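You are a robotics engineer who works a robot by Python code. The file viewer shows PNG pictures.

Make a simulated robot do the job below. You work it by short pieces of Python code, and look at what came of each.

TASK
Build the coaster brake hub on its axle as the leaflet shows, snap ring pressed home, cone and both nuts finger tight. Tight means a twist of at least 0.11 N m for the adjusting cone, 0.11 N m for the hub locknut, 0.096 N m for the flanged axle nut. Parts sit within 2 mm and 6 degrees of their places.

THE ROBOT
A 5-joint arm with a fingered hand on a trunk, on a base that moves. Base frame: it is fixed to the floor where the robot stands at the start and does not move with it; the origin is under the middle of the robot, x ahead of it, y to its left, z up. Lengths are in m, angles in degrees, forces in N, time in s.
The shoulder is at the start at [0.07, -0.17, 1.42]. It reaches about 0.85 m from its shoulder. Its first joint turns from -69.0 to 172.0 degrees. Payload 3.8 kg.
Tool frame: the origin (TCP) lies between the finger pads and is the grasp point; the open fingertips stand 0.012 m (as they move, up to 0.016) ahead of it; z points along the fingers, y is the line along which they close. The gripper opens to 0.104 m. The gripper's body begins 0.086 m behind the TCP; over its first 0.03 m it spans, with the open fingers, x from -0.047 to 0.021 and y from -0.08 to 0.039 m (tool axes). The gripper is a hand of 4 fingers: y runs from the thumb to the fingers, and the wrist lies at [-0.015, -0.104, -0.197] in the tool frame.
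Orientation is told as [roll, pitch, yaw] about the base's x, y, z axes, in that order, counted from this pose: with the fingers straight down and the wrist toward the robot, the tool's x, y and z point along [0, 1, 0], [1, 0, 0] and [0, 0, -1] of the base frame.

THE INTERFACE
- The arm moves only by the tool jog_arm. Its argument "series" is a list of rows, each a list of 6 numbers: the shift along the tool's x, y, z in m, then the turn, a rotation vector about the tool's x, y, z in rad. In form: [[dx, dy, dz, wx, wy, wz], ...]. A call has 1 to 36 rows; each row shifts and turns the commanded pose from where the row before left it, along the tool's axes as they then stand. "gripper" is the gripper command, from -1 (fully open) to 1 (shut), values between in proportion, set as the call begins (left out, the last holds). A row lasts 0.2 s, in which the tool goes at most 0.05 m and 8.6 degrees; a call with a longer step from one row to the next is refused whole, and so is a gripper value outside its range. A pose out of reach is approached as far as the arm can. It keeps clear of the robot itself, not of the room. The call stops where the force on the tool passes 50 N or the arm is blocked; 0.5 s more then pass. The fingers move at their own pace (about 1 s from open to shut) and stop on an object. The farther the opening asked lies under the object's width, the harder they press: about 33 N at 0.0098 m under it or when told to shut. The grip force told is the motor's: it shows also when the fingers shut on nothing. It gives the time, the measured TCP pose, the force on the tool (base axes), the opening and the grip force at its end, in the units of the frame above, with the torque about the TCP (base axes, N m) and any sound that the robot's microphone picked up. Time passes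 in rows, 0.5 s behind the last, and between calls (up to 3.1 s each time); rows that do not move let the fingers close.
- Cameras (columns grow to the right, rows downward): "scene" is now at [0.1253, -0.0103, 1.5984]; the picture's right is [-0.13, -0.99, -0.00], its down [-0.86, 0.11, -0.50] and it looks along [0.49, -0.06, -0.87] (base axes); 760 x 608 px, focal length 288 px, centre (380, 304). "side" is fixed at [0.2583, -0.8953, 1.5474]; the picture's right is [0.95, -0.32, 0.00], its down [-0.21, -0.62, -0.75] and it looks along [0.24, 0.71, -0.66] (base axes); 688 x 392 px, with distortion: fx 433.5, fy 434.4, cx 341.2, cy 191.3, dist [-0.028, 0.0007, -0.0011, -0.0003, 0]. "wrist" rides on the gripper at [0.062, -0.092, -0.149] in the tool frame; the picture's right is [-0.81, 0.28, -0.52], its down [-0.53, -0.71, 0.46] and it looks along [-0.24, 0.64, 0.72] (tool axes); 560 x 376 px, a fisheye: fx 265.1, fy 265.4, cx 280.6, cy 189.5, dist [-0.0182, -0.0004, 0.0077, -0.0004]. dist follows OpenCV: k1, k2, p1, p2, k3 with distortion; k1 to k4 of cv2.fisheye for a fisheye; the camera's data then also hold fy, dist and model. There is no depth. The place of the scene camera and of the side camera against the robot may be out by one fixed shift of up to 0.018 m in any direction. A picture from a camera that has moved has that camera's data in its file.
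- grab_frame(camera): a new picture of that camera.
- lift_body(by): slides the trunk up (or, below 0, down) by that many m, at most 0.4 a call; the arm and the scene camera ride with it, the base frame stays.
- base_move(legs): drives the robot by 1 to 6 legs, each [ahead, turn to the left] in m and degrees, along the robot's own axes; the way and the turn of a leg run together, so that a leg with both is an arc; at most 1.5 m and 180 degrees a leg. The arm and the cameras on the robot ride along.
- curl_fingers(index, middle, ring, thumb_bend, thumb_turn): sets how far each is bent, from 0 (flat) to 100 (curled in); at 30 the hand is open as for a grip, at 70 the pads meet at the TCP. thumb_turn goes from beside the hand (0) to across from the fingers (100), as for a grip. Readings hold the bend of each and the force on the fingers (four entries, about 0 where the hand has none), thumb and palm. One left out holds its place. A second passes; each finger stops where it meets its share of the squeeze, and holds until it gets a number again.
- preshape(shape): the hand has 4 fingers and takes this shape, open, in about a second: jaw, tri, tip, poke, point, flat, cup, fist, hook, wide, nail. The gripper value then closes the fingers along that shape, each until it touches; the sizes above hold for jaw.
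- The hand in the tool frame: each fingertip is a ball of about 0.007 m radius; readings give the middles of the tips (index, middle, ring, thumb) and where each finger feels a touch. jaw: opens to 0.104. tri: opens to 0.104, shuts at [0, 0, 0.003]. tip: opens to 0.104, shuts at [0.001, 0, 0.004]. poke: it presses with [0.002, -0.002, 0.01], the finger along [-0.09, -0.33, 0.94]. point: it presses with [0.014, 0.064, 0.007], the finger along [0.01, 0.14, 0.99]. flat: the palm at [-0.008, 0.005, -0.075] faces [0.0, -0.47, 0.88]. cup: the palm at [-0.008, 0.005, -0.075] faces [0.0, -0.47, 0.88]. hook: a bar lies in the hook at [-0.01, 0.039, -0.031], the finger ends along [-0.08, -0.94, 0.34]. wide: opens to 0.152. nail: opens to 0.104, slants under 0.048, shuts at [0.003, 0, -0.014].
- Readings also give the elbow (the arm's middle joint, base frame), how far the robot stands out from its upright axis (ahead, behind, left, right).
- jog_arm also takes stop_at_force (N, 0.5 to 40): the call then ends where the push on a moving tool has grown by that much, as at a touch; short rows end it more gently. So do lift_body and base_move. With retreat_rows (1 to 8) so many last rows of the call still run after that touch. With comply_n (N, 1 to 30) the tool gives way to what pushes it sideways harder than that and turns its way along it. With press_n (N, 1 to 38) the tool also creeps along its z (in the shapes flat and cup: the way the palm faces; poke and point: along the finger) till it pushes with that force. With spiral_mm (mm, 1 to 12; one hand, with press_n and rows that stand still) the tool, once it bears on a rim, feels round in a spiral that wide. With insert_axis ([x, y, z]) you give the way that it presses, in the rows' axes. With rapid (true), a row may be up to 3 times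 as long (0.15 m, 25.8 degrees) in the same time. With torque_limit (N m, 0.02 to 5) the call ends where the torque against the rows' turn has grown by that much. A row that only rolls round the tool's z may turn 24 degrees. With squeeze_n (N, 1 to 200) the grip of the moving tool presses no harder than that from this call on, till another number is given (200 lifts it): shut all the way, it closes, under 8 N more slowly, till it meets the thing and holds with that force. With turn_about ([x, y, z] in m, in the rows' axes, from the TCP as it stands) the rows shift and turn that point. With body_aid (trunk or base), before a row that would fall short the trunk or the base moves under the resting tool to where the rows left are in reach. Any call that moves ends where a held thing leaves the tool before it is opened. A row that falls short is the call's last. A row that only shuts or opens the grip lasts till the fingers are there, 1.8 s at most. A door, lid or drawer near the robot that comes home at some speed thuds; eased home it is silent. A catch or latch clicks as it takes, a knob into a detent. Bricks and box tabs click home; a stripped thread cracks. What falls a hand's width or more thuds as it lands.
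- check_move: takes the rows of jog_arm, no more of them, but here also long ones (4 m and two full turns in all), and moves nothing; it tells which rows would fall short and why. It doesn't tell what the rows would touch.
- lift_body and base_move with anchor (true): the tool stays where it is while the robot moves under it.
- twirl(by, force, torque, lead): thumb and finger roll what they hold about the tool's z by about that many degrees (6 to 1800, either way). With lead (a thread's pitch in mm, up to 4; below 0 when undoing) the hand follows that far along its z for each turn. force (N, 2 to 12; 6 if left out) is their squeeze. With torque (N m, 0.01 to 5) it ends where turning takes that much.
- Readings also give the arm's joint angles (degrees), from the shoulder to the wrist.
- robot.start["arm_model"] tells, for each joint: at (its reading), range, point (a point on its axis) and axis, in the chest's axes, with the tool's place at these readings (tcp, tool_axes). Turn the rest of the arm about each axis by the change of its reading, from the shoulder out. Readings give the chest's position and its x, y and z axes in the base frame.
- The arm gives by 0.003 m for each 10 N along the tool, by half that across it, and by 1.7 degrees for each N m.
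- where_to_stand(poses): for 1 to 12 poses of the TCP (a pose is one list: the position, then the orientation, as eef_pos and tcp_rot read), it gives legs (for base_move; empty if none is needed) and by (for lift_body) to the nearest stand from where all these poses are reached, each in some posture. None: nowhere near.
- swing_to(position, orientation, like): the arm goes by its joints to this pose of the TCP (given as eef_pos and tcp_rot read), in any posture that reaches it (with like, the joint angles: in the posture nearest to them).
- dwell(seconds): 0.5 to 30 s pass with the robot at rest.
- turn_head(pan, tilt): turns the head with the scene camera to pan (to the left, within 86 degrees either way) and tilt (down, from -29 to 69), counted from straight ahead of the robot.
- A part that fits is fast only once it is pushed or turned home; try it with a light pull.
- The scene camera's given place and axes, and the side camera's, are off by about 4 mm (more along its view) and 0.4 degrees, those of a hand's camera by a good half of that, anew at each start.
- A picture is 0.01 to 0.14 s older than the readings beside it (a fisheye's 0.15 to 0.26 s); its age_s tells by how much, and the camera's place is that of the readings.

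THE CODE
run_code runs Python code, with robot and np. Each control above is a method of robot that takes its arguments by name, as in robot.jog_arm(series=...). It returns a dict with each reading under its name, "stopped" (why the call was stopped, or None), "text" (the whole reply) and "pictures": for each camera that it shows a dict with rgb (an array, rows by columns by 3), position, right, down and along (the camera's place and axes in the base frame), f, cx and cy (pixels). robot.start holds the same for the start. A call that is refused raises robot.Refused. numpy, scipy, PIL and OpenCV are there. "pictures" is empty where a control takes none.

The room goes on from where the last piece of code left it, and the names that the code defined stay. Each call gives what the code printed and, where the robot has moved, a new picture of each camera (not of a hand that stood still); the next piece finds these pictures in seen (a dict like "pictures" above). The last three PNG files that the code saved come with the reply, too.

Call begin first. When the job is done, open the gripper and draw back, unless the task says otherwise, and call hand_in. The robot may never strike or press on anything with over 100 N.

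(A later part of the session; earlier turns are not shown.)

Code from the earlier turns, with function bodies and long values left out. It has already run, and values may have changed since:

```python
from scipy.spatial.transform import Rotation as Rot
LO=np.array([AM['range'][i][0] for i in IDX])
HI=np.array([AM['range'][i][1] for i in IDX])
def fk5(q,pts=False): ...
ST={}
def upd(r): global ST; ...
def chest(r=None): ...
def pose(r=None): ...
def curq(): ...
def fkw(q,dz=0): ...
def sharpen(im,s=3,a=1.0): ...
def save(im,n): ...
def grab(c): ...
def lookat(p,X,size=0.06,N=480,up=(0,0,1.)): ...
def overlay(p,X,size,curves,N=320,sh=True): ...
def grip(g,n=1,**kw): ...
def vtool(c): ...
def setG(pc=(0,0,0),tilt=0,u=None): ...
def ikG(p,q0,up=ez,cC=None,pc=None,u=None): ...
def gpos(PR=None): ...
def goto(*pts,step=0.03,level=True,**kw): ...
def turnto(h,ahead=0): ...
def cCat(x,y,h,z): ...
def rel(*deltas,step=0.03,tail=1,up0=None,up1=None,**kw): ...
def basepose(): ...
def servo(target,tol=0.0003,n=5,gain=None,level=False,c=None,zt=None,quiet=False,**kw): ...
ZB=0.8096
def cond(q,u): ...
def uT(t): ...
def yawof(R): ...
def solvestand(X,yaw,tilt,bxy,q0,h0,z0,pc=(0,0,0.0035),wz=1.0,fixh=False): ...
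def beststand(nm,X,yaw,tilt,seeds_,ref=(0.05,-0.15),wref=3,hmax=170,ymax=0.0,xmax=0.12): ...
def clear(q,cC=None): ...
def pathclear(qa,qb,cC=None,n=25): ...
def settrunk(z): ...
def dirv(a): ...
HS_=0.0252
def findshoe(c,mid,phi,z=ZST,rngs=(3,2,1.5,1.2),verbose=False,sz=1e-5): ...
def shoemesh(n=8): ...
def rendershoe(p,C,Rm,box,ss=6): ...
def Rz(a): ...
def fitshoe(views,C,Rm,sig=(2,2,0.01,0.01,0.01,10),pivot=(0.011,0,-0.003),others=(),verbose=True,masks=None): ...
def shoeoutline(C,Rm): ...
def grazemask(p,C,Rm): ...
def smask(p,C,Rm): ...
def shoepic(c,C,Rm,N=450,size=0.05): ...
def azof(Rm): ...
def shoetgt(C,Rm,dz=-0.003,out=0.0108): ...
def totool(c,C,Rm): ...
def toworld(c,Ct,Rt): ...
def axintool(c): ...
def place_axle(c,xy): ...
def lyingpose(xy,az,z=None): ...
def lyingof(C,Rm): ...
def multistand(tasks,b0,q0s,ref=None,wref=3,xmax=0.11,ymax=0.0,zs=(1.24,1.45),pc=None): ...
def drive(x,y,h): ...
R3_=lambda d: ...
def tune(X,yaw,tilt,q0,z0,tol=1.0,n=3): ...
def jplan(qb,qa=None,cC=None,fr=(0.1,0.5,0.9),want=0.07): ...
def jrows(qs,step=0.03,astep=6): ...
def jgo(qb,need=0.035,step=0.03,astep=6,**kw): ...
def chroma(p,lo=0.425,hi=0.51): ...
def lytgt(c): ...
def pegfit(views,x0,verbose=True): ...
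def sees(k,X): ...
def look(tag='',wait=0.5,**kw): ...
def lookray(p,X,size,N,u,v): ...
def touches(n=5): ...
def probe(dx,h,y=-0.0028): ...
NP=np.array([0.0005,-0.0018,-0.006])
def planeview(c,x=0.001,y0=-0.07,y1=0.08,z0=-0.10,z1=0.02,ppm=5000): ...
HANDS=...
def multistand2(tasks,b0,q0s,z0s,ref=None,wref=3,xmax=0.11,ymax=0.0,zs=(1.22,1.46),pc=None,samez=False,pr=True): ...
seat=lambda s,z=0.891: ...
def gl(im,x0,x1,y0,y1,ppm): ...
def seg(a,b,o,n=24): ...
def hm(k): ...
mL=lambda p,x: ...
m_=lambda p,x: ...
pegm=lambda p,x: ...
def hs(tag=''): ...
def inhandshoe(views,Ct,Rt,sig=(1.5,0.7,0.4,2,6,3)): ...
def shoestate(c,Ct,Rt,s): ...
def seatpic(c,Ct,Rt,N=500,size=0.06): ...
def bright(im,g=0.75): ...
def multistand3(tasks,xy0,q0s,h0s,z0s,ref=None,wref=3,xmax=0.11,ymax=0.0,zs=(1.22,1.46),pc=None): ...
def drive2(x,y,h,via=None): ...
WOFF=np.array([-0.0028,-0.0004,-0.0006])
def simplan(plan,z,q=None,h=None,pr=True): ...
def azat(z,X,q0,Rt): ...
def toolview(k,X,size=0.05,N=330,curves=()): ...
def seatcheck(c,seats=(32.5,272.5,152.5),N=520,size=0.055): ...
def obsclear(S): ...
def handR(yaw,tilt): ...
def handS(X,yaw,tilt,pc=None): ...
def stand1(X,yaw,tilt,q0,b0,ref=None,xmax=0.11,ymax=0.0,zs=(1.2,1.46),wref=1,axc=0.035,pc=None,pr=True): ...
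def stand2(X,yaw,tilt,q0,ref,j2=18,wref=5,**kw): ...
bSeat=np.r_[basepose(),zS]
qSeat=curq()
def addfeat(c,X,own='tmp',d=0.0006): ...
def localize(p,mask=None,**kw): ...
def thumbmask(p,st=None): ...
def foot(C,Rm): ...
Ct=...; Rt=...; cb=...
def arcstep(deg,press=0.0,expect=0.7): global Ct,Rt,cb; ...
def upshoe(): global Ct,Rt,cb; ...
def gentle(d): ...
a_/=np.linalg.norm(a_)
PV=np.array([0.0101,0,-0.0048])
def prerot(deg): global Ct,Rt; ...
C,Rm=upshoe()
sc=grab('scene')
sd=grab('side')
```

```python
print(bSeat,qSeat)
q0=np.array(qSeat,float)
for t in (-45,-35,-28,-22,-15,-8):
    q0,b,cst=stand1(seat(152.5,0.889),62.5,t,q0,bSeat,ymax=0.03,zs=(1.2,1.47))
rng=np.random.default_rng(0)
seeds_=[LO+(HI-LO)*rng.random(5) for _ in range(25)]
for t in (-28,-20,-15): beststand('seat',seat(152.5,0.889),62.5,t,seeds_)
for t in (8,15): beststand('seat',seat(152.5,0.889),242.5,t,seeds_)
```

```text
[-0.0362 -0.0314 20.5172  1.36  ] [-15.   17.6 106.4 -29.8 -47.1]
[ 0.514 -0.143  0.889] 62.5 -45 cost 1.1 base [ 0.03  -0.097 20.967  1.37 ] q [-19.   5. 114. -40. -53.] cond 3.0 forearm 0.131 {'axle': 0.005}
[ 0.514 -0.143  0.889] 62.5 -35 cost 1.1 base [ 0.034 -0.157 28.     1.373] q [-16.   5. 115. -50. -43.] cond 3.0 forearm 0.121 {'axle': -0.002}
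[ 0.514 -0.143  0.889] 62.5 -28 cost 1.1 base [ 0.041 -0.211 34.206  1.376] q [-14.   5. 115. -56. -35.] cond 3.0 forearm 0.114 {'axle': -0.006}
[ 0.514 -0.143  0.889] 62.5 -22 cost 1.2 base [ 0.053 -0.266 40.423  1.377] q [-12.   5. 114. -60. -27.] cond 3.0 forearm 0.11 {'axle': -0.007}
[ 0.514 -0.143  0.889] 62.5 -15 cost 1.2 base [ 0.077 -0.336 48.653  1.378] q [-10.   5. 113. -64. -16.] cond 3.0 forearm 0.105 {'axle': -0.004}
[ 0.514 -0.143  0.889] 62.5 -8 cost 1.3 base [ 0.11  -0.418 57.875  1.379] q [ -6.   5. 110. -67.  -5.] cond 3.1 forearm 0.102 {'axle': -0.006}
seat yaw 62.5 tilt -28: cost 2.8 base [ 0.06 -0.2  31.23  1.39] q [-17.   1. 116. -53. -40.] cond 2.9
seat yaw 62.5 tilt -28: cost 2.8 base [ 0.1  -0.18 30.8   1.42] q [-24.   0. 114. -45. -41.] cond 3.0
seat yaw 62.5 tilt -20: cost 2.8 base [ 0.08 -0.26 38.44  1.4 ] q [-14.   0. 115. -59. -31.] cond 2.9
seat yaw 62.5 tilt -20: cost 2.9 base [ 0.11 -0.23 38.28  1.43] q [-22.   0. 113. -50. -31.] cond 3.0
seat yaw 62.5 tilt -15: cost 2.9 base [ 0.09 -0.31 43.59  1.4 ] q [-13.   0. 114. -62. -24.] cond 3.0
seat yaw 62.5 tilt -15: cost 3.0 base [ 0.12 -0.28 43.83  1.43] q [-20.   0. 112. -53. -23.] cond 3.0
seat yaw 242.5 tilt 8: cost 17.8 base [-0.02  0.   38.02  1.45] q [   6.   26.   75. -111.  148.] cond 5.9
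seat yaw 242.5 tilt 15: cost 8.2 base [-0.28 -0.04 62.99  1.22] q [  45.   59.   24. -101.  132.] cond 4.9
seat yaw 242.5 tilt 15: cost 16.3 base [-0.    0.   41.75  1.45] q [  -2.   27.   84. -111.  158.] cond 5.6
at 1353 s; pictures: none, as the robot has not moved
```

```python
print(LO,HI)
q=curq()
for xy in [(0.48,-0.02),(0.495,-0.01),(0.505,-0.01),(0.51,0.0),(0.50,0.01),(0.51,0.02)]:
    X=np.r_[xy,0.834]; q1,e=ikG(X-WOFF,q); yw=yawof(fkw(q1)[1]); print(xy,np.round(q1),round(e,4),'yaw',round(yw),{k:round(float(v),3) for k,v in clear(q1).items() if v<0.05 and k!='table'})
    for t in (-50,):
        q2,b2,cst=stand1(np.r_[xy,0.83],yw,t,qSeat,(0.08,-0.4),zs=(1.2,1.47)); print('      ',{k:round(float(v),3) for k,v in obsclear(handS(np.r_[xy,0.83],yw,t)).items() if v<0.03})
```

```text
[ -66.  -23.    2. -115. -172.] [170. 147. 144. 115. 172.]
(0.48, -0.02) [-54.  73.  44.  72.  97.] 0.0 yaw 122 {'driver': 0.047}
[ 0.48 -0.02  0.83] 122.03716684155295 -50 cost 1.4 base [ 0.11  -0.33  77.943  1.371] q [-27.  19. 102. -15. -44.] cond 3.3 forearm 0.059 {'axle': 0.046}
       {'pegW': 0.029}
(0.495, -0.01) [-52.  71.  40.  72. 100.] 0.0 yaw 116 {'driver': 0.037}
[ 0.495 -0.01   0.83 ] 115.93949760731476 -50 cost 1.3 base [ 0.11  -0.319 72.778  1.352] q [-24.  15. 105. -22. -47.] cond 3.3 forearm 0.057 {'axle': 0.047}
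       {'pegW': 0.015}
(0.505, -0.01) [-51.  70.  38.  72. 101.] 0.0 yaw 113 {'driver': 0.039, 'leaf': 0.05}
[ 0.505 -0.01   0.83 ] 113.4124428368941 -50 cost 1.3 base [ 0.11  -0.301 70.099  1.353] q [-24.  14. 105. -22. -48.] cond 3.2 forearm 0.053 {'axle': 0.043}
       {'pegW': 0.017}
(0.51, 0.0) [-49.  70.  36.  71. 104.] 0.0 yaw 110 {'driver': 0.034, 'leaf': 0.049}
[0.51 0.   0.83] 109.8623599579901 -50 cost 1.3 base [ 0.11  -0.262 65.98   1.354] q [-25.  12. 106. -22. -50.] cond 3.2 forearm 0.056 {}
       {'pegW': 0.013}
(0.5, 0.01) [-49.  71.  38.  69. 104.] 0.0 yaw 110 {'driver': 0.022}
[0.5  0.01 0.83] 110.04566957818446 -50 cost 1.3 base [ 0.11  -0.25  65.778  1.354] q [-25.  11. 106. -22. -52.] cond 3.2 forearm 0.067 {}
       {'pegW': 0.006}
(0.51, 0.02) [-47.  70.  36.  68. 107.] 0.0 yaw 105 {'driver': 0.02}
[0.51 0.02 0.83] 105.34404687856377 -50 cost 1.3 base [ 0.11  -0.206 60.745  1.354] q [-26.   9. 107. -22. -54.] cond 3.1 forearm 0.072 {}
       {'pegW': 0.014}
at 1353 s; pictures: none, as the robot has not moved
```

```python
rel([0,0,0.002]); p=gpos(vtool(look(verbose=False)))[0]
rel(np.array([0.500,-0.016,0.837])-p,step=0.004); hs()
C,Rm=upshoe()
p=gpos(vtool(cb))[0]; gentle([0,0,0.8340-p[2]]); C,Rm=upshoe()
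grip(0.8,3,squeeze_n=2); hs(); upd(robot.dwell(seconds=1.5)); hs()
C,Rm=upshoe()
save(shoepic(cb,C,Rm),'a.png')
```

```text
open 0.0176 ff 2.6 2.7 touch [[2.7, 11.3, -8.1], [0.8, -12.0, -7.9]] q [-52.  71.  39.  74.  99.]
   shoe fit [-0.04 -0.31 -0.04  1.73  1.5   1.5 ] sd [0.28 0.38 0.37 1.37 0.77 1.8 ] cost 32.5
   shoe fit [-0.09  0.03 -0.01  0.41 -0.24  0.45] sd [0.21 0.23 0.19 0.86 0.67 1.19] cost 30.6
elev 64.7 foot [497.   -21.67   6.75] pinch in tool [-1.3 -4.3 -5.2] hand [499.5 -16.4 837.9] [0.8, -0.4, 0.4]
   shoe fit [ 0.13 -0.   -0.08 -1.11  0.7  -1.24] sd [0.32 0.36 0.36 1.55 0.85 1.96] cost 24.7
   shoe fit [-0.01  0.03 -0.05  0.02  0.   -0.04] sd [0.2  0.26 0.19 0.88 0.61 1.25] cost 23.5
elev 65.4 foot [497.12 -20.96   3.05] pinch in tool [-1.2 -4.3 -5.1] hand [499.8 -16.  834.3] [0.1, -0.1, 0.1]
 open 0.0174 ff 1.8 2.1 touch [[2.7, 11.4, -7.1], [2.1, -11.5, -8.2]] q [-52.  71.  39.  73.  99.]
 open 0.0174 ff 1.7 2.0 touch [[2.9, 11.8, -6.4], [2.3, -11.7, -8.2]] q [-52.  71.  39.  73.  99.]
   shoe fit [ 0.14  0.27 -0.03  0.09 18.1  -4.09] sd [0.23 0.35 0.37 1.89 1.95 1.66] cost 33.1
   shoe fit [ 0.05  0.03 -0.01  0.02  1.24 -0.28] sd [0.14 0.23 0.19 0.97 1.68 1.18] cost 21.2
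elev 84.7 foot [503.71 -17.     2.15] pinch in tool [-2.  -4.4 -5.3] hand [499.9 -16.1 834.3] [0.6, -0.4, 0.7]
at 1361 s; pictures: scene, wrist, side, a.png
```

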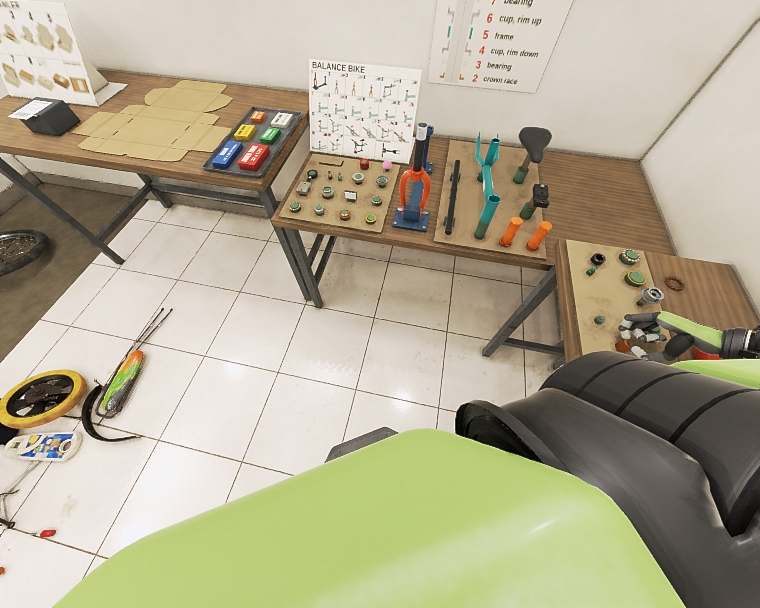

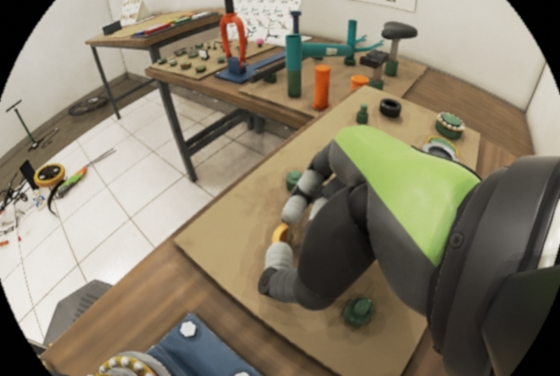

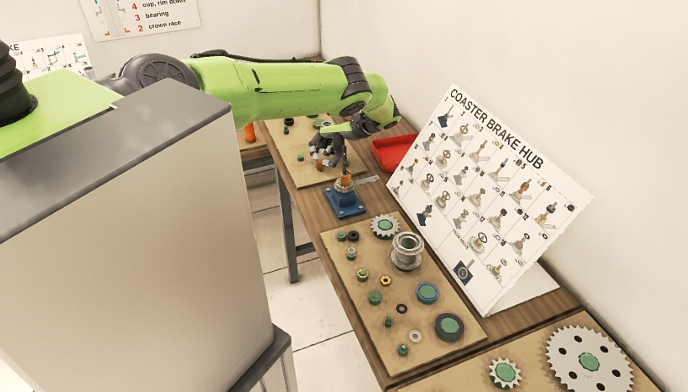

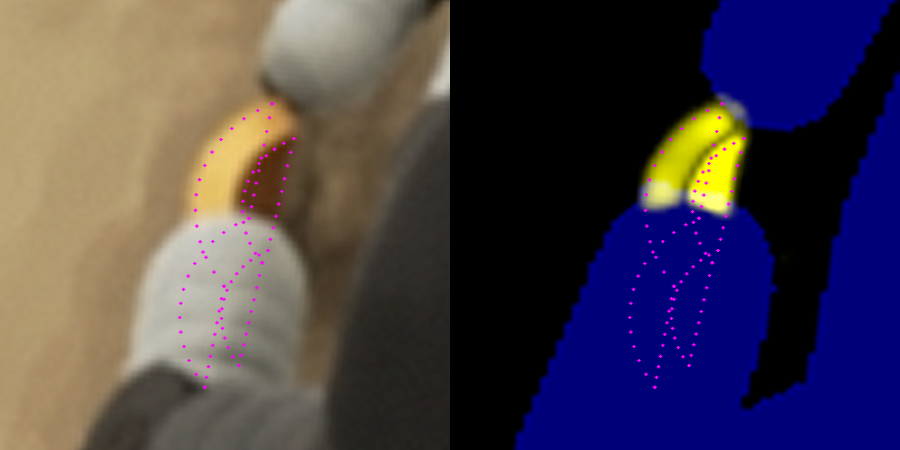

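```python
for k in range(4):
    gentle([0,0,-0.0006]); t_=touches(3); Fw=pose()[1]@t_[2]; print(t_,np.round(Fw,2)); C,Rm=upshoe()
    if Fw[2]>0.45 or (foot(C,Rm)[2]-ZB)<0.0003: break
save(shoepic(cb,C,Rm),'a.png')
sc=grab('scene'); sd=grab('side')
save(np.hstack([bright(sharpen(lookat(sc,C,0.1,450),2)),bright(sharpen(lookat(sd,C,0.1,450),2))]),'b.png')
```

```text
(array([ 3. , 10.8, -7.3]), array([  2.1, -11.9,  -8.1]), array([ 0.9,  0.3, -1.6])) [0.02 0.34 1.83]
   shoe fit [ 0.09 -0.01 -0.02 -0.14  1.13  1.04] sd [0.19 0.37 0.36 1.92 1.8  1.62] cost 37.7
   shoe fit [-0.02 -0.   -0.   -0.05  0.08  0.19] sd [0.15 0.23 0.19 0.98 1.58 1.18] cost 37.4
elev 86.0 foot [504.06 -16.67   1.71] pinch in tool [-2.  -4.4 -5.3] hand [500.  -16.2 833.9] [0.1, 0.2, 2.3]
at 1363 s; pictures: scene, wrist, side, a.png, b.png
```

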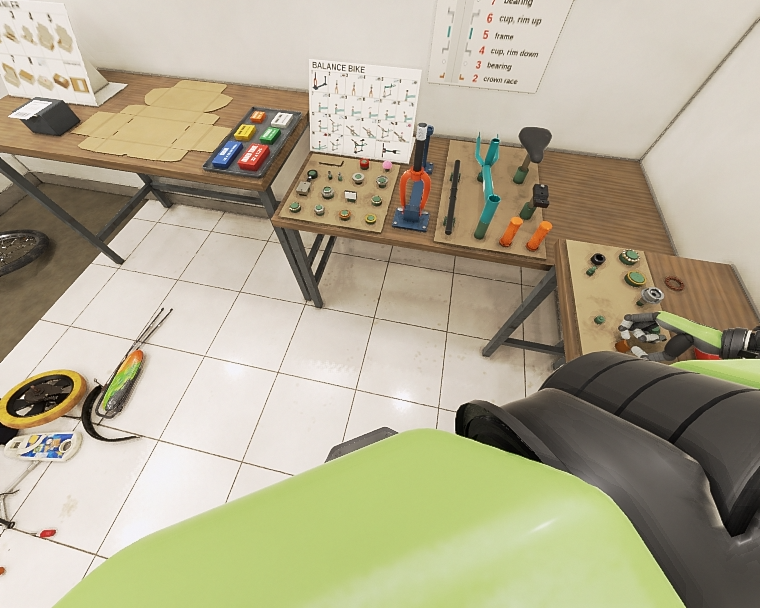

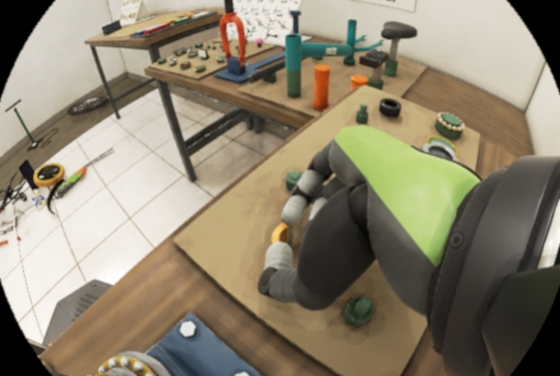

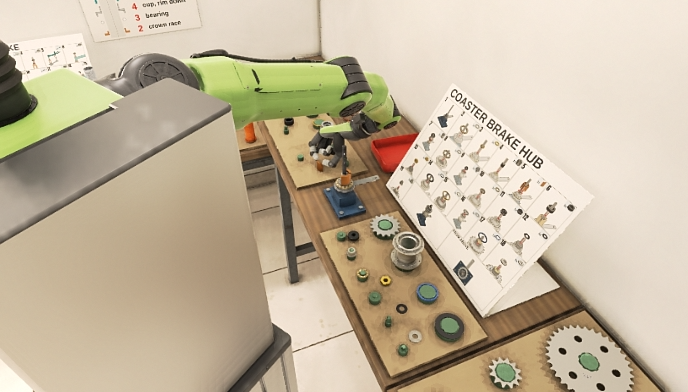

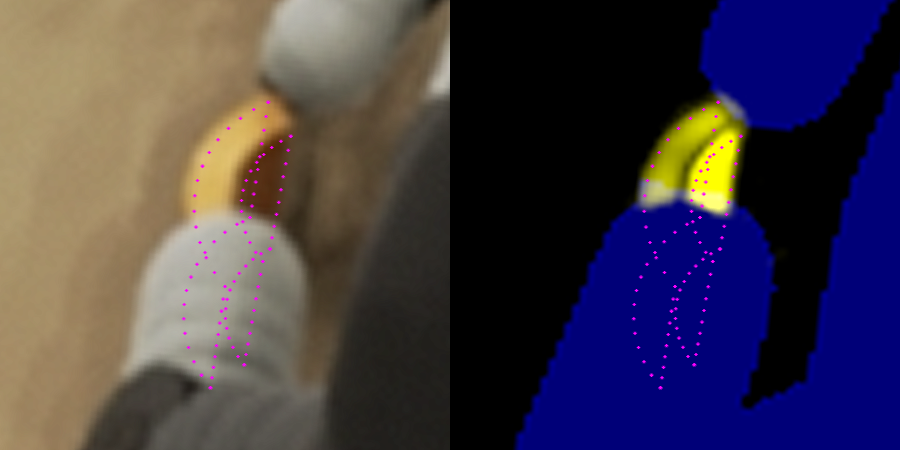

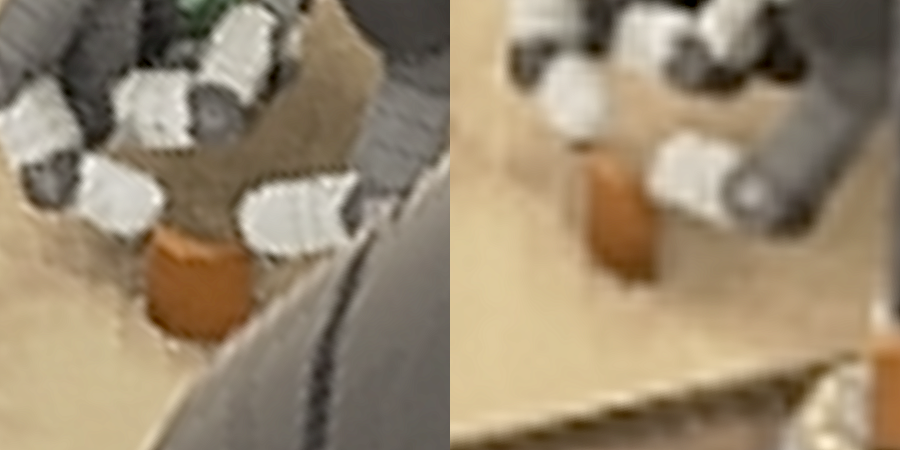

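```python
grip(0.55,2); hs(); grip(0.4,1)
rel([0,0,0.003],[0,0,0.012])
c1=look(); C,Rm=toworld(cb,Ct,Rt); s3=azof(Rm); print(s3)
C3,s3=findshoe(c1,(C+Rm@np.array([0.0133,0,0]))[:2],s3,z=ZB+HS_,verbose=True); print(C3,s3)
save(shoepic(c1,C3,Rz(s3)),'a.png')
sc=grab('scene'); sd=grab('side')
save(np.hstack([bright(sharpen(lookat(sc,C,0.1,450),2)),bright(sharpen(lookat(sd,C,0.1,450),2))]),'b.png')
```

```text
open 0.0236 ff 0.0 0.1 touch [None, None] q [-52.  71.  39.  72.  99.]
 loc n=11+103 med=0.49 w=[ 1.6  0.2  1.8 -1.7  0.2 -1. ] sdTCP=[0.09 0.07 0.18]
215.01765455869784
  fit [500.64 -18.05  37.32 834.8 ] sd [2.9  0.99 1.44 0.01] n 3/30 med 0.04px
[ 0.5117 -0.0106  0.8348] 213.81612696019874
at 1366 s; pictures: scene, wrist, side, a.png, b.png
```

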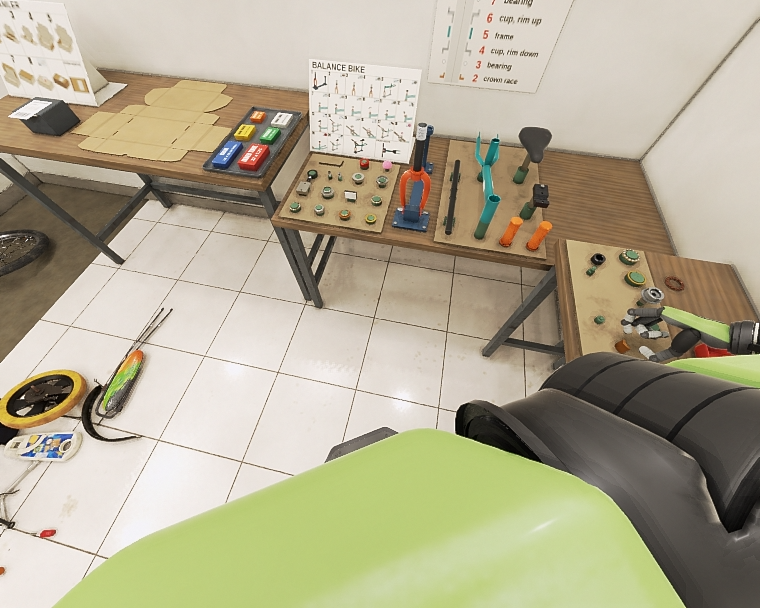

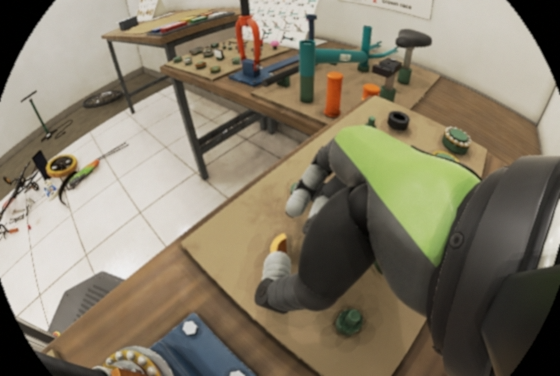

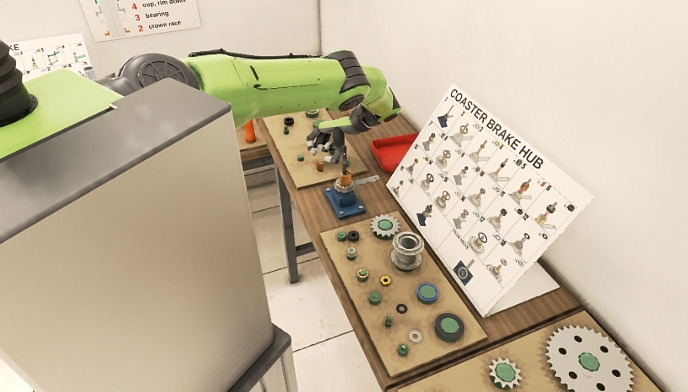

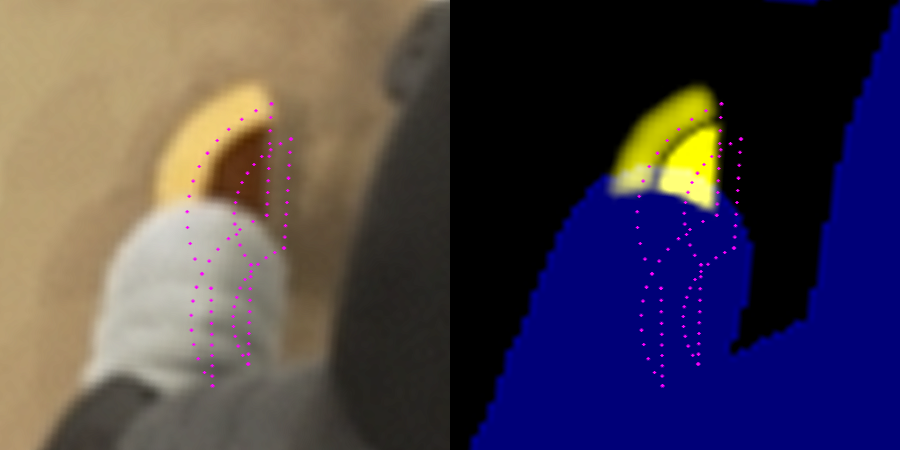

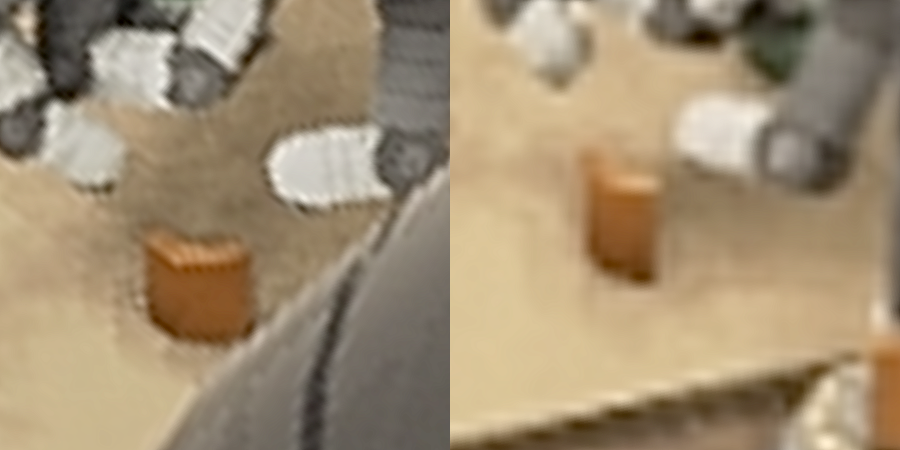

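```python
C3=C3+0.002*dirv(210)
rel([0,0,0.012],[0.02,0.008,0.015])
c2=look()
for k in range(2): C3,R3=fitshoe([c1,c2],C3,Rz(s3),sig=(3,3,0.01,0.01,0.01,10),masks=[smask(c1,C3,Rz(s3)),smask(c2,C3,Rz(s3))]); s3=azof(R3)
print(C3,s3)
save(np.vstack([shoepic(c1,C3,R3,350),shoepic(c2,C3,R3,350)]),'a.png')
X3=C3+R3@np.array([0.0101,0,-0.0055])
for t in (-45,-50,-54): q2,b2,cst=stand1(X3,s3-90,t,qSeat,(0.06,-0.4),zs=(1.2,1.47),wref=5)
```

```text
loc n=15+101 med=0.48 w=[ 0.4  0.2  0.9 -3.2 -0.6 -1. ] sdTCP=[0.13 0.11 0.22]
   shoe fit [ 0.54 -0.29  0.    0.    0.    2.52] sd [0.15 0.2  0.01 0.01 0.01 1.47] cost 108.1
   shoe fit [ 0.08 -0.    0.    0.    0.   -0.75] sd [0.16 0.21 0.01 0.01 0.01 1.62] cost 106.6
[ 0.5091 -0.0115  0.8348] 215.5774510637431
[ 0.501 -0.017  0.829] 125.5774510637431 -45 cost 13.8 base [ 0.11  -0.345 85.898  1.398] q [-29.  28.  94. -10. -29.] cond 3.5 forearm 0.019 {'axle': 0.013}
[ 0.501 -0.017  0.829] 125.5774510637431 -50 cost 2.6 base [ 0.11  -0.36  82.939  1.377] q [-26.  25.  96. -12. -36.] cond 3.5 forearm 0.03 {'axle': 0.019}
[ 0.501 -0.017  0.829] 125.5774510637431 -54 cost 1.5 base [ 0.11  -0.375 80.851  1.357] q [-23.  23.  98. -13. -42.] cond 3.4 forearm 0.039 {'axle': 0.023}
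at 1368 s; pictures: scene, wrist, side, a.png
```

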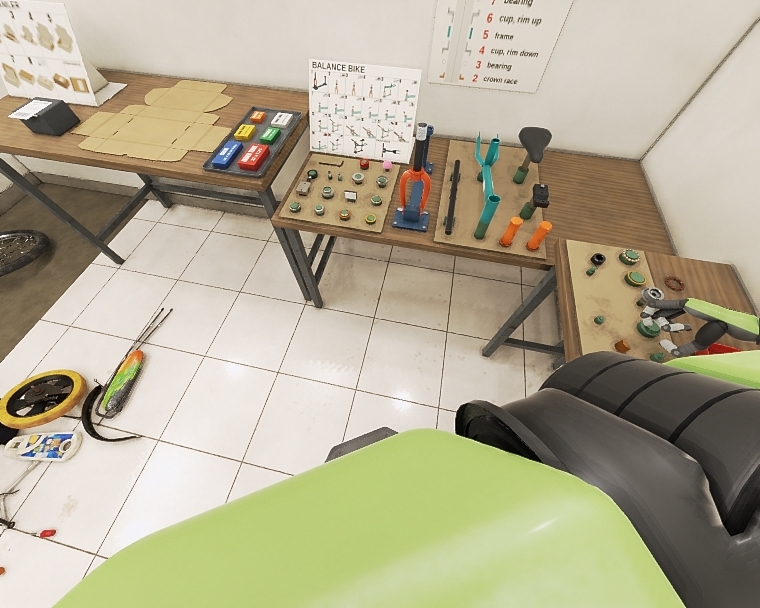

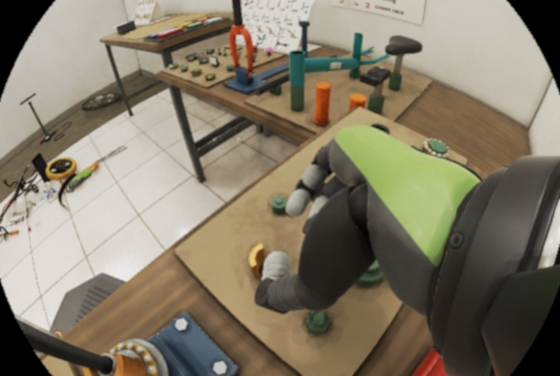

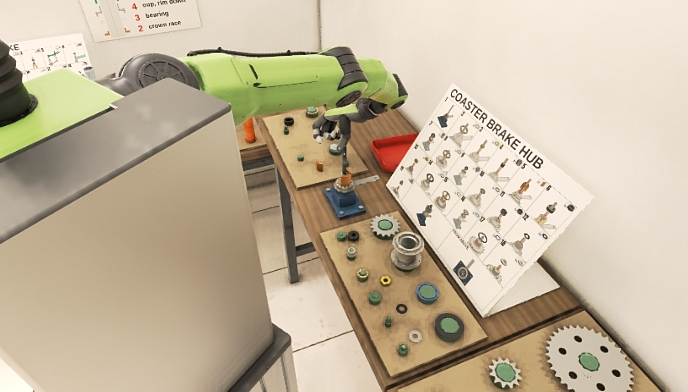

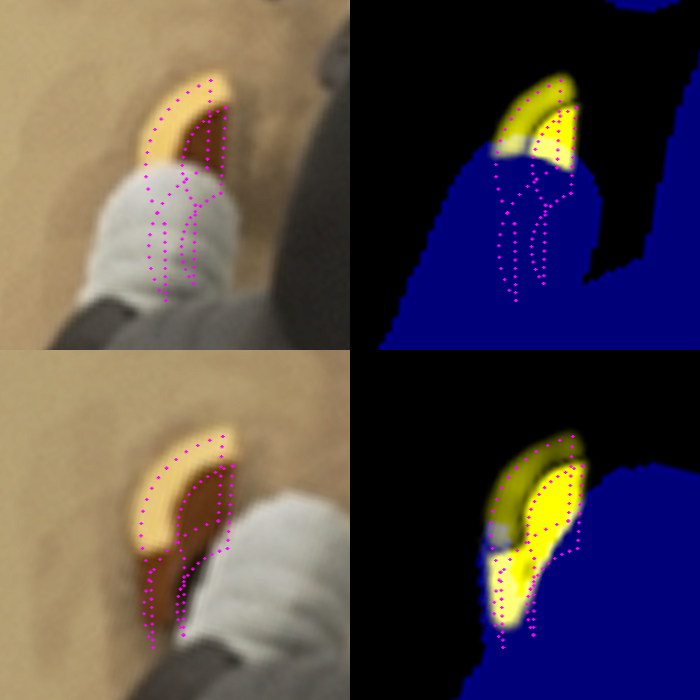

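```python
mid=(C3+R3@np.array([0.0133,0,0]))[:2]+0.0007*dirv(190)[:2]
C3,s3=findshoe([c1,c2],mid,210,z=ZB+HS_,verbose=True); print(C3,s3); R3=Rz(s3)
save(np.hstack([bright(overlay(k,C3+R3@np.array([0.012,0,-0.004]),0.045,shoeoutline(C3,R3),450)) for k in (c1,c2)]),'a.png')
X3=C3+R3@np.array([0.0101,0,-0.0055])
for t in (-50,-54): q2,b2,cst=stand1(X3,s3-90,t,qSeat,(0.06,-0.4),zs=(1.2,1.47),wref=5)
print(HANDS)
```

```text
fit [496.1  -17.87  36.17 834.8 ] sd [0.08 0.12 0.12 0.01] n 47/60 med 0.15px
[ 0.5079 -0.0118  0.8348] 207.21068250916326
[ 0.499 -0.016  0.829] 117.21068250916326 -50 cost 1.4 base [ 0.11  -0.35  75.086  1.354] q [-21.  17. 102. -22. -45.] cond 3.3 forearm 0.051 {'axle': 0.038}
[ 0.499 -0.016  0.829] 117.21068250916326 -54 cost 1.4 base [ 0.11  -0.326 71.587  1.355] q [-23.  14. 101. -17. -52.] cond 3.3 forearm 0.06 {'axle': 0.044}
[[ 0.     0.022 -0.014  0.008]
 [ 0.    -0.022 -0.014  0.008]
 [ 0.003  0.036 -0.022  0.008]
 [ 0.005  0.048 -0.04   0.009]
 [ 0.    -0.044 -0.014  0.009]
 [ 0.    -0.045 -0.06   0.018]
 [-0.012  0.005 -0.041  0.008]
 [-0.012  0.03  -0.04   0.009]
 [-0.029  0.03  -0.044  0.009]
 [-0.028  0.004 -0.045  0.008]
 [ 0.01   0.028 -0.085  0.014]
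 [-0.033  0.022 -0.08   0.014]
 [-0.012 -0.035 -0.11   0.035]
 [-0.015 -0.07  -0.15   0.042]
 [ 0.062 -0.092 -0.149  0.022]]
at 1368 s; pictures: a.png
```

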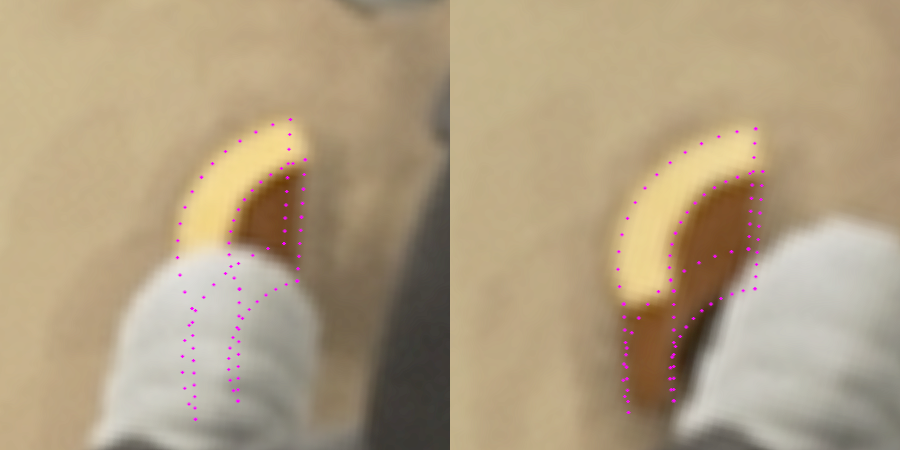

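```python
bx,by,bh=basepose(); print(bx,by,bh,chest()[0])
for t in (-50,-54):
    q,h,z,e=solvestand(X3-WOFF,s3-90,t,(bx,by),q2,80,1.33,pc=NP); print(t,np.round(q),round(h,1),round(z,3),round(e,2),cond(q,uT(t)),{k:round(float(x),3) for k,x in clear(q,cCat(bx,by,h,z)).items() if x<0.06})
```

```text
0.0952 -0.4957 125.31121343963319 [ 0.0952 -0.4957  1.245 ]
-50 [ -3.  19.  90. -30. -41.] 82.6 1.328 0.0 3.6700390926614608 {'axle': 0.035, 'table': -0.009}
-54 [  2.  10.  87. -27. -55.] 75.9 1.324 0.0 3.7199715067099146 {'axle': 0.04, 'table': -0.009}
at 1368 s; pictures: none, as the robot has not moved
```

```python
TILT3=-52
q3,h3,z3,e=solvestand(X3-WOFF,s3-90,TILT3,(bx,by),q,80,1.33,pc=NP); print(np.round(q3),h3,z3,e)
settrunk(1.46)
setG(NP,TILT3)
qh,e=ikG(X3+[0,0,0.20]+0.03*dirv(s3),q3,cC=cCat(bx,by,h3,1.46)); print('hover high',np.round(qh),e)
for qq in (qh,):
    print([ (round(hh),round(min(clear(qq,cCat(bx,by,hh,1.46)).values()),3)) for hh in np.linspace(125,h3,6)])
    print(pathclear(curq(),qq), fkw(qq)[0])
print(robot.check_move(series=jrows([qh],0.08,14)[:36])['text'][:300])
```

```text
[ -0.  14.  88. -28. -49.] 78.95495247411657 1.3299621529597976 9.433299934196494e-06
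hover high [ -4.  14. 106. -43. -49.] 9.379038834779808e-09
[(125, np.float64(0.184)), (116, np.float64(0.177)), (107, np.float64(0.183)), (97, np.float64(0.195)), (88, np.float64(0.171)), (79, np.float64(0.094))]
{'axle': 0.059, 'table': 0.044, 'left': 0.151, 'fork': 0.189, 'shell': 0.265, 'driver': 0.14, 'leaf': 0.143, 'wall': 0.115} [0.0184 0.1035 1.0227]
every row is in reach
fingertips at the last pose, as now bent (base frame): [[-0.007, 0.098, 1.032], [0.013, 0.072, 1.06], [0.018, 0.075, 1.079], [0.037, 0.085, 1.033]]
at 1371 s; pictures: scene, wrist, side
```

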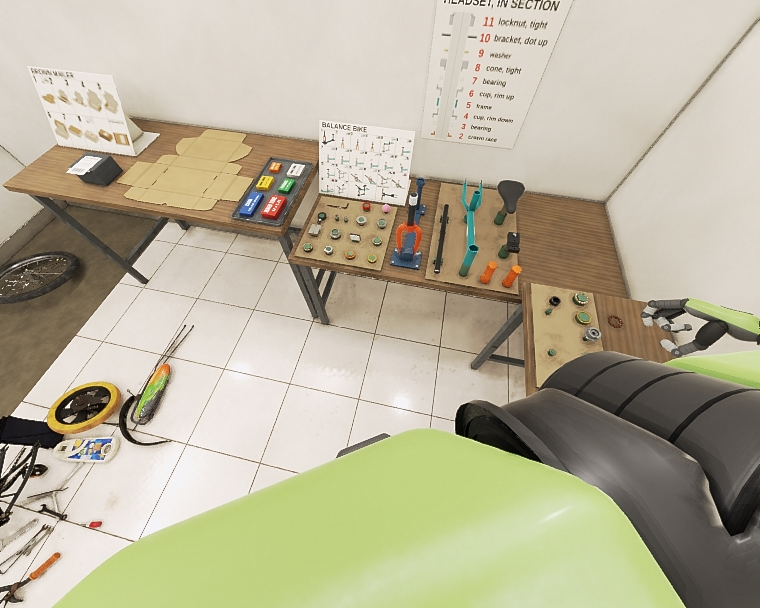

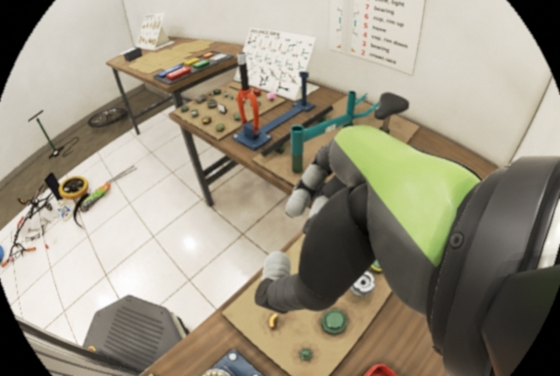

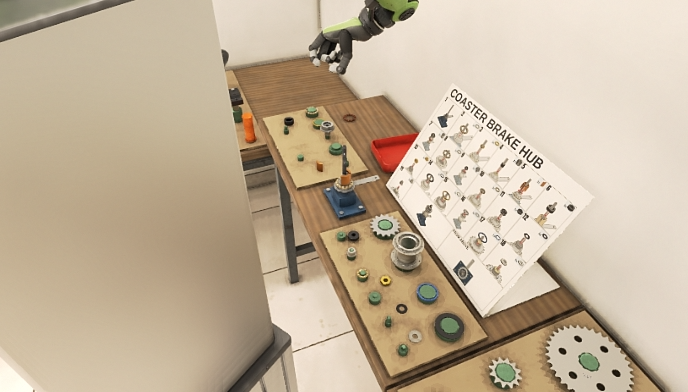

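```python
jgo(qh,need=0.05)
r=turnto(h3); print(basepose(),r['stopped'])
settrunk(z3+0.04)
c=look(); WOFF[:2]+=c['w'][:2] ; print(c['w'],WOFF)
c=look(); print(gpos(vtool(c)),yawof(vtool(c)[1]))
q,e=ikG(X3-WOFF,curq(),cC=cCat(*basepose(),z3)); print(np.round(q),e,yawof(cCat(*basepose(),z3)[1]@fk5(q)[1]))
```

```text
via [-47.  68.  69.  69.  86.] clear 0.115 every row is in reach
 q [ -3.7  13.5 106.5 -43.1 -49.4] err [ 0.2 -0.1  0.2 -0.5 -0.2]
(np.float64(0.095), np.float64(-0.4957), np.float64(79.22829873452238)) None
 loc n=15+81 med=0.57 w=[ 0.5  0.6 -0.7  2.1  1.3  1.2] sdTCP=[0.2  0.17 0.16]
[ 0.0005  0.0006 -0.0007  0.0021  0.0013  0.0012] [-0.0035  0.0001 -0.0006]
 loc n=15+81 med=0.56 w=[-0.  -0.1 -0.6  1.8  1.5  1.5] sdTCP=[0.21 0.18 0.17]
(array([ 0.4654, -0.0293,  0.9395]), array([0.0007, 0.0016, 1.    ])) 118.90293943427677
[ -0.  14.  88. -28. -48.] 9.37903879005842e-09 117.42032842708407
at 1383 s; pictures: scene, wrist, side
```

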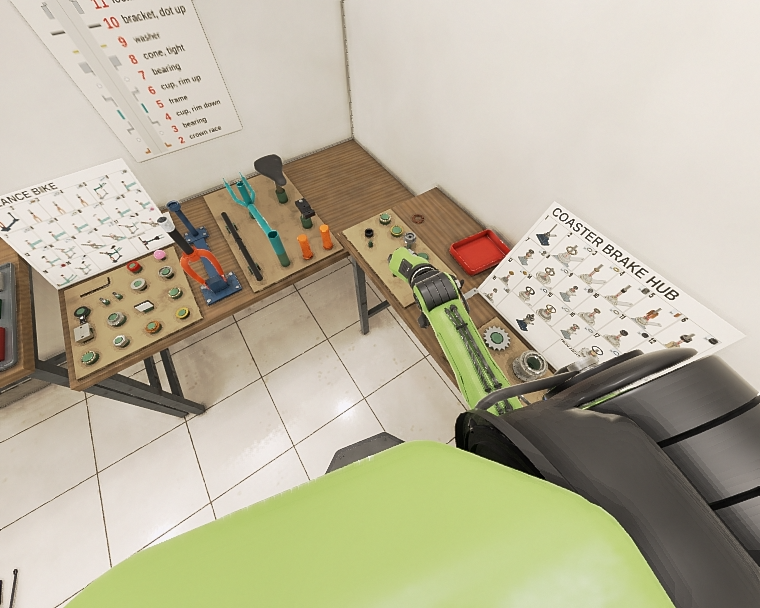

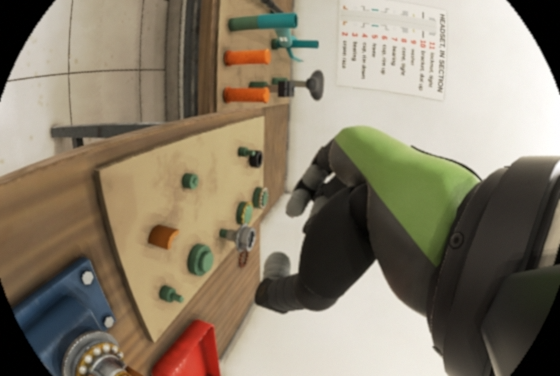

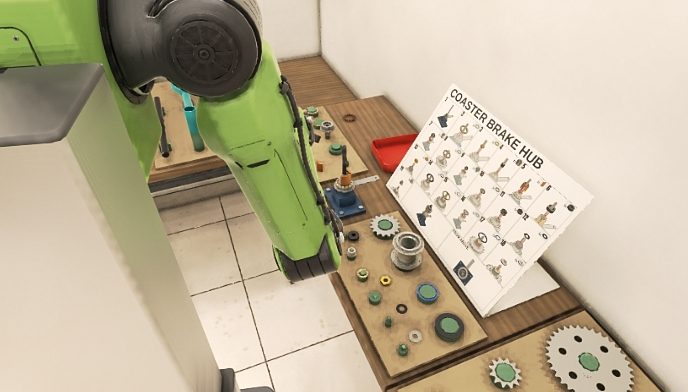

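```python
settrunk(z3)
grip(0.35)
goto(X3-WOFF+[0,0,0.03]+0.012*dirv(s3))
c=look(); print(gpos(vtool(c)),yawof(vtool(c)[1]),{k:round(float(x),3) for k,x in clear(curq()).items() if x<0.06})
Cf,Rf=fitshoe([c],C3,R3,sig=(1,1,0.01,0.01,0.01,2),masks=[smask(c,C3,R3)]); print(Cf,azof(Rf))
save(shoepic(c,C3,R3),'a.png')
```

```text
loc n=6+81 med=0.70 w=[ 3.   0.2 -0.1  0.5  0.2  5.4] sdTCP=[0.12 0.13 0.11]
(array([ 0.4904, -0.0224,  0.8583]), array([0.0008, 0.0023, 1.    ])) 118.07927308964504 {'axle': 0.044, 'table': 0.021}
   shoe fit [-0.56  0.04  0.    0.    0.   -0.72] sd [0.22 0.16 0.01 0.01 0.01 1.2 ] cost 39.3
[ 0.5085 -0.0117  0.8348] 206.49296009219313
at 1386 s; pictures: scene, wrist, side, a.png
```

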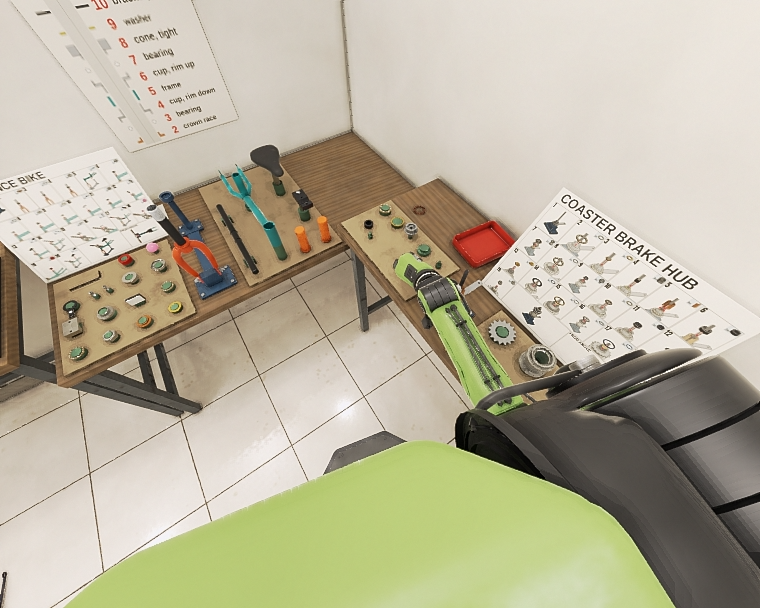

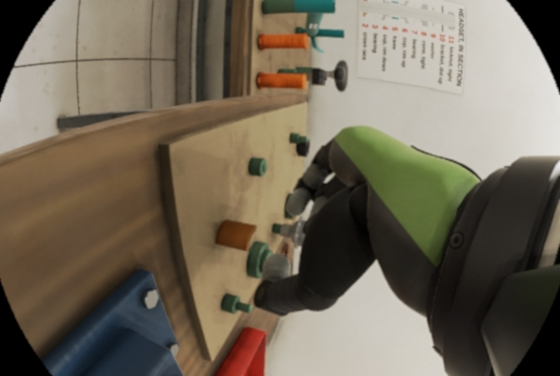

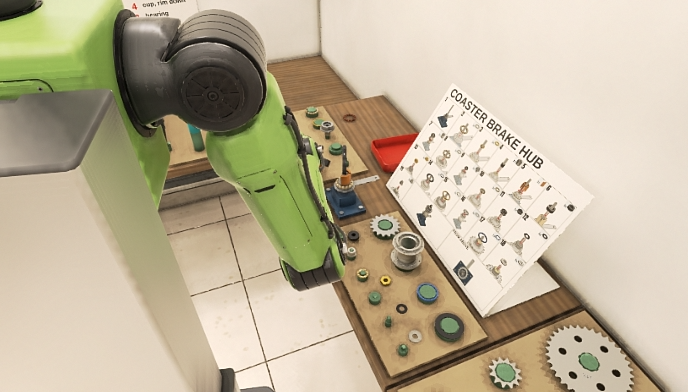

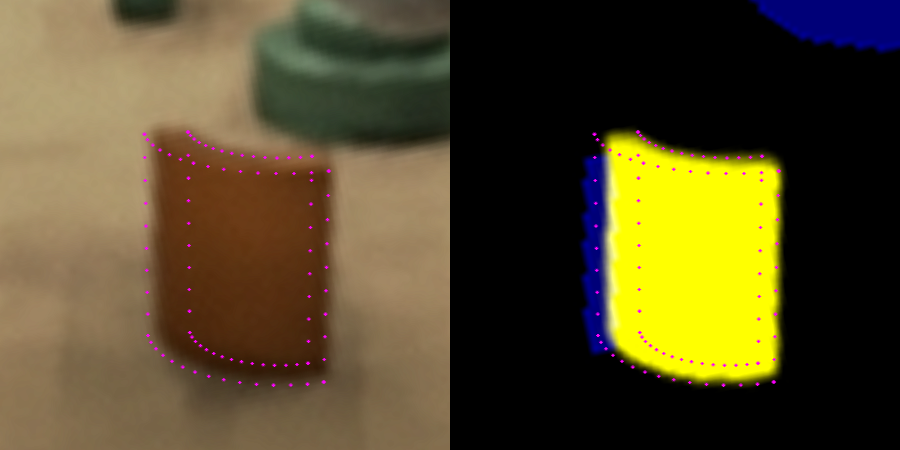

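```python
C3=(C3+Cf)/2; X3=C3+R3@np.array([0.0101,0,-0.0058])
WOFF[:2]+=c['w'][:2]*0.7
c=servo(X3+[0,0,0.014]+0.003*dirv(s3),tol=0.0005,n=3)
rel([0,0,-0.007]); c=servo(X3+[0,0,0.007]+0.001*dirv(s3),tol=0.0005,n=2)
rel([0,0,-0.006]); c=servo(X3,tol=0.00035,n=4,zt=0.0005)
Cf,Rf=fitshoe([c],C3,R3,sig=(1,1,0.5,0.01,0.01,2),masks=[smask(c,C3,R3)]); print(Cf,azof(Rf),yawof(vtool(c)[1]))
save(shoepic(c,C3,R3),'a.png')
```

```text
servo 0: err mm [  6.21   4.64 -15.3 ] tilt deg [0.06 0.13] n 6 F [-1.1, 0.1, 0.0] 
  servo 1: err mm [ 0.97 -0.69 -0.33] tilt deg [0.02 0.1 ] n 6 F [-0.2, 0.0, -0.3] 
  servo 2: err mm [ 0.36  0.02 -0.23] tilt deg [0.01 0.09] n 5 F [0.4, 0.7, 0.4] 
  servo 0: err mm [ 2.96  1.5  -0.05] tilt deg [0.04 0.1 ] n 4 F [-0.4, 0.7, -0.1] 
  servo 1: err mm [0.82 0.83 0.27] tilt deg [-0.02  0.11] n 2 F [0.4, 0.1, 0.3] 
  servo 2: err mm [ 0.31  0.18 -0.67] tilt deg [-0.09  0.13] n 4 F [0.4, -0.3, -0.3] 
  servo 0: err mm [ 0.55  0.49 -1.67] tilt deg [-0.05  0.14] n 3 F [0.7, 0.0, -0.3] 
  servo 1: err mm [ 1.58  0.13 -0.67] tilt deg [-0.05  0.15] n 2 F [0.3, -0.3, 0.3] 
  servo 2: err mm [ 0.32  0.6  -0.49] tilt deg [-0.06  0.09] n 2 F [-0.4, -0.2, 0.5] 
  servo 3: err mm [-0.19 -0.31 -0.4 ] tilt deg [-0.06  0.06] n 2 F [-0.2, -0.8, -0.3] 
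  servo 4: err mm [-0.2  -0.2  -0.32] tilt deg [-0.08  0.11] n 2 F [0.6, 0.6, -0.2] 
   shoe fit [-2.34 -0.93 -0.7   0.    0.   -1.77] sd [0.53 0.35 0.19 0.01 0.01 1.22] cost 49.5
[ 0.51   -0.0101  0.8341] 205.44138493287238 117.85598473226136
at 1397 s; pictures: scene, wrist, side, a.png
```

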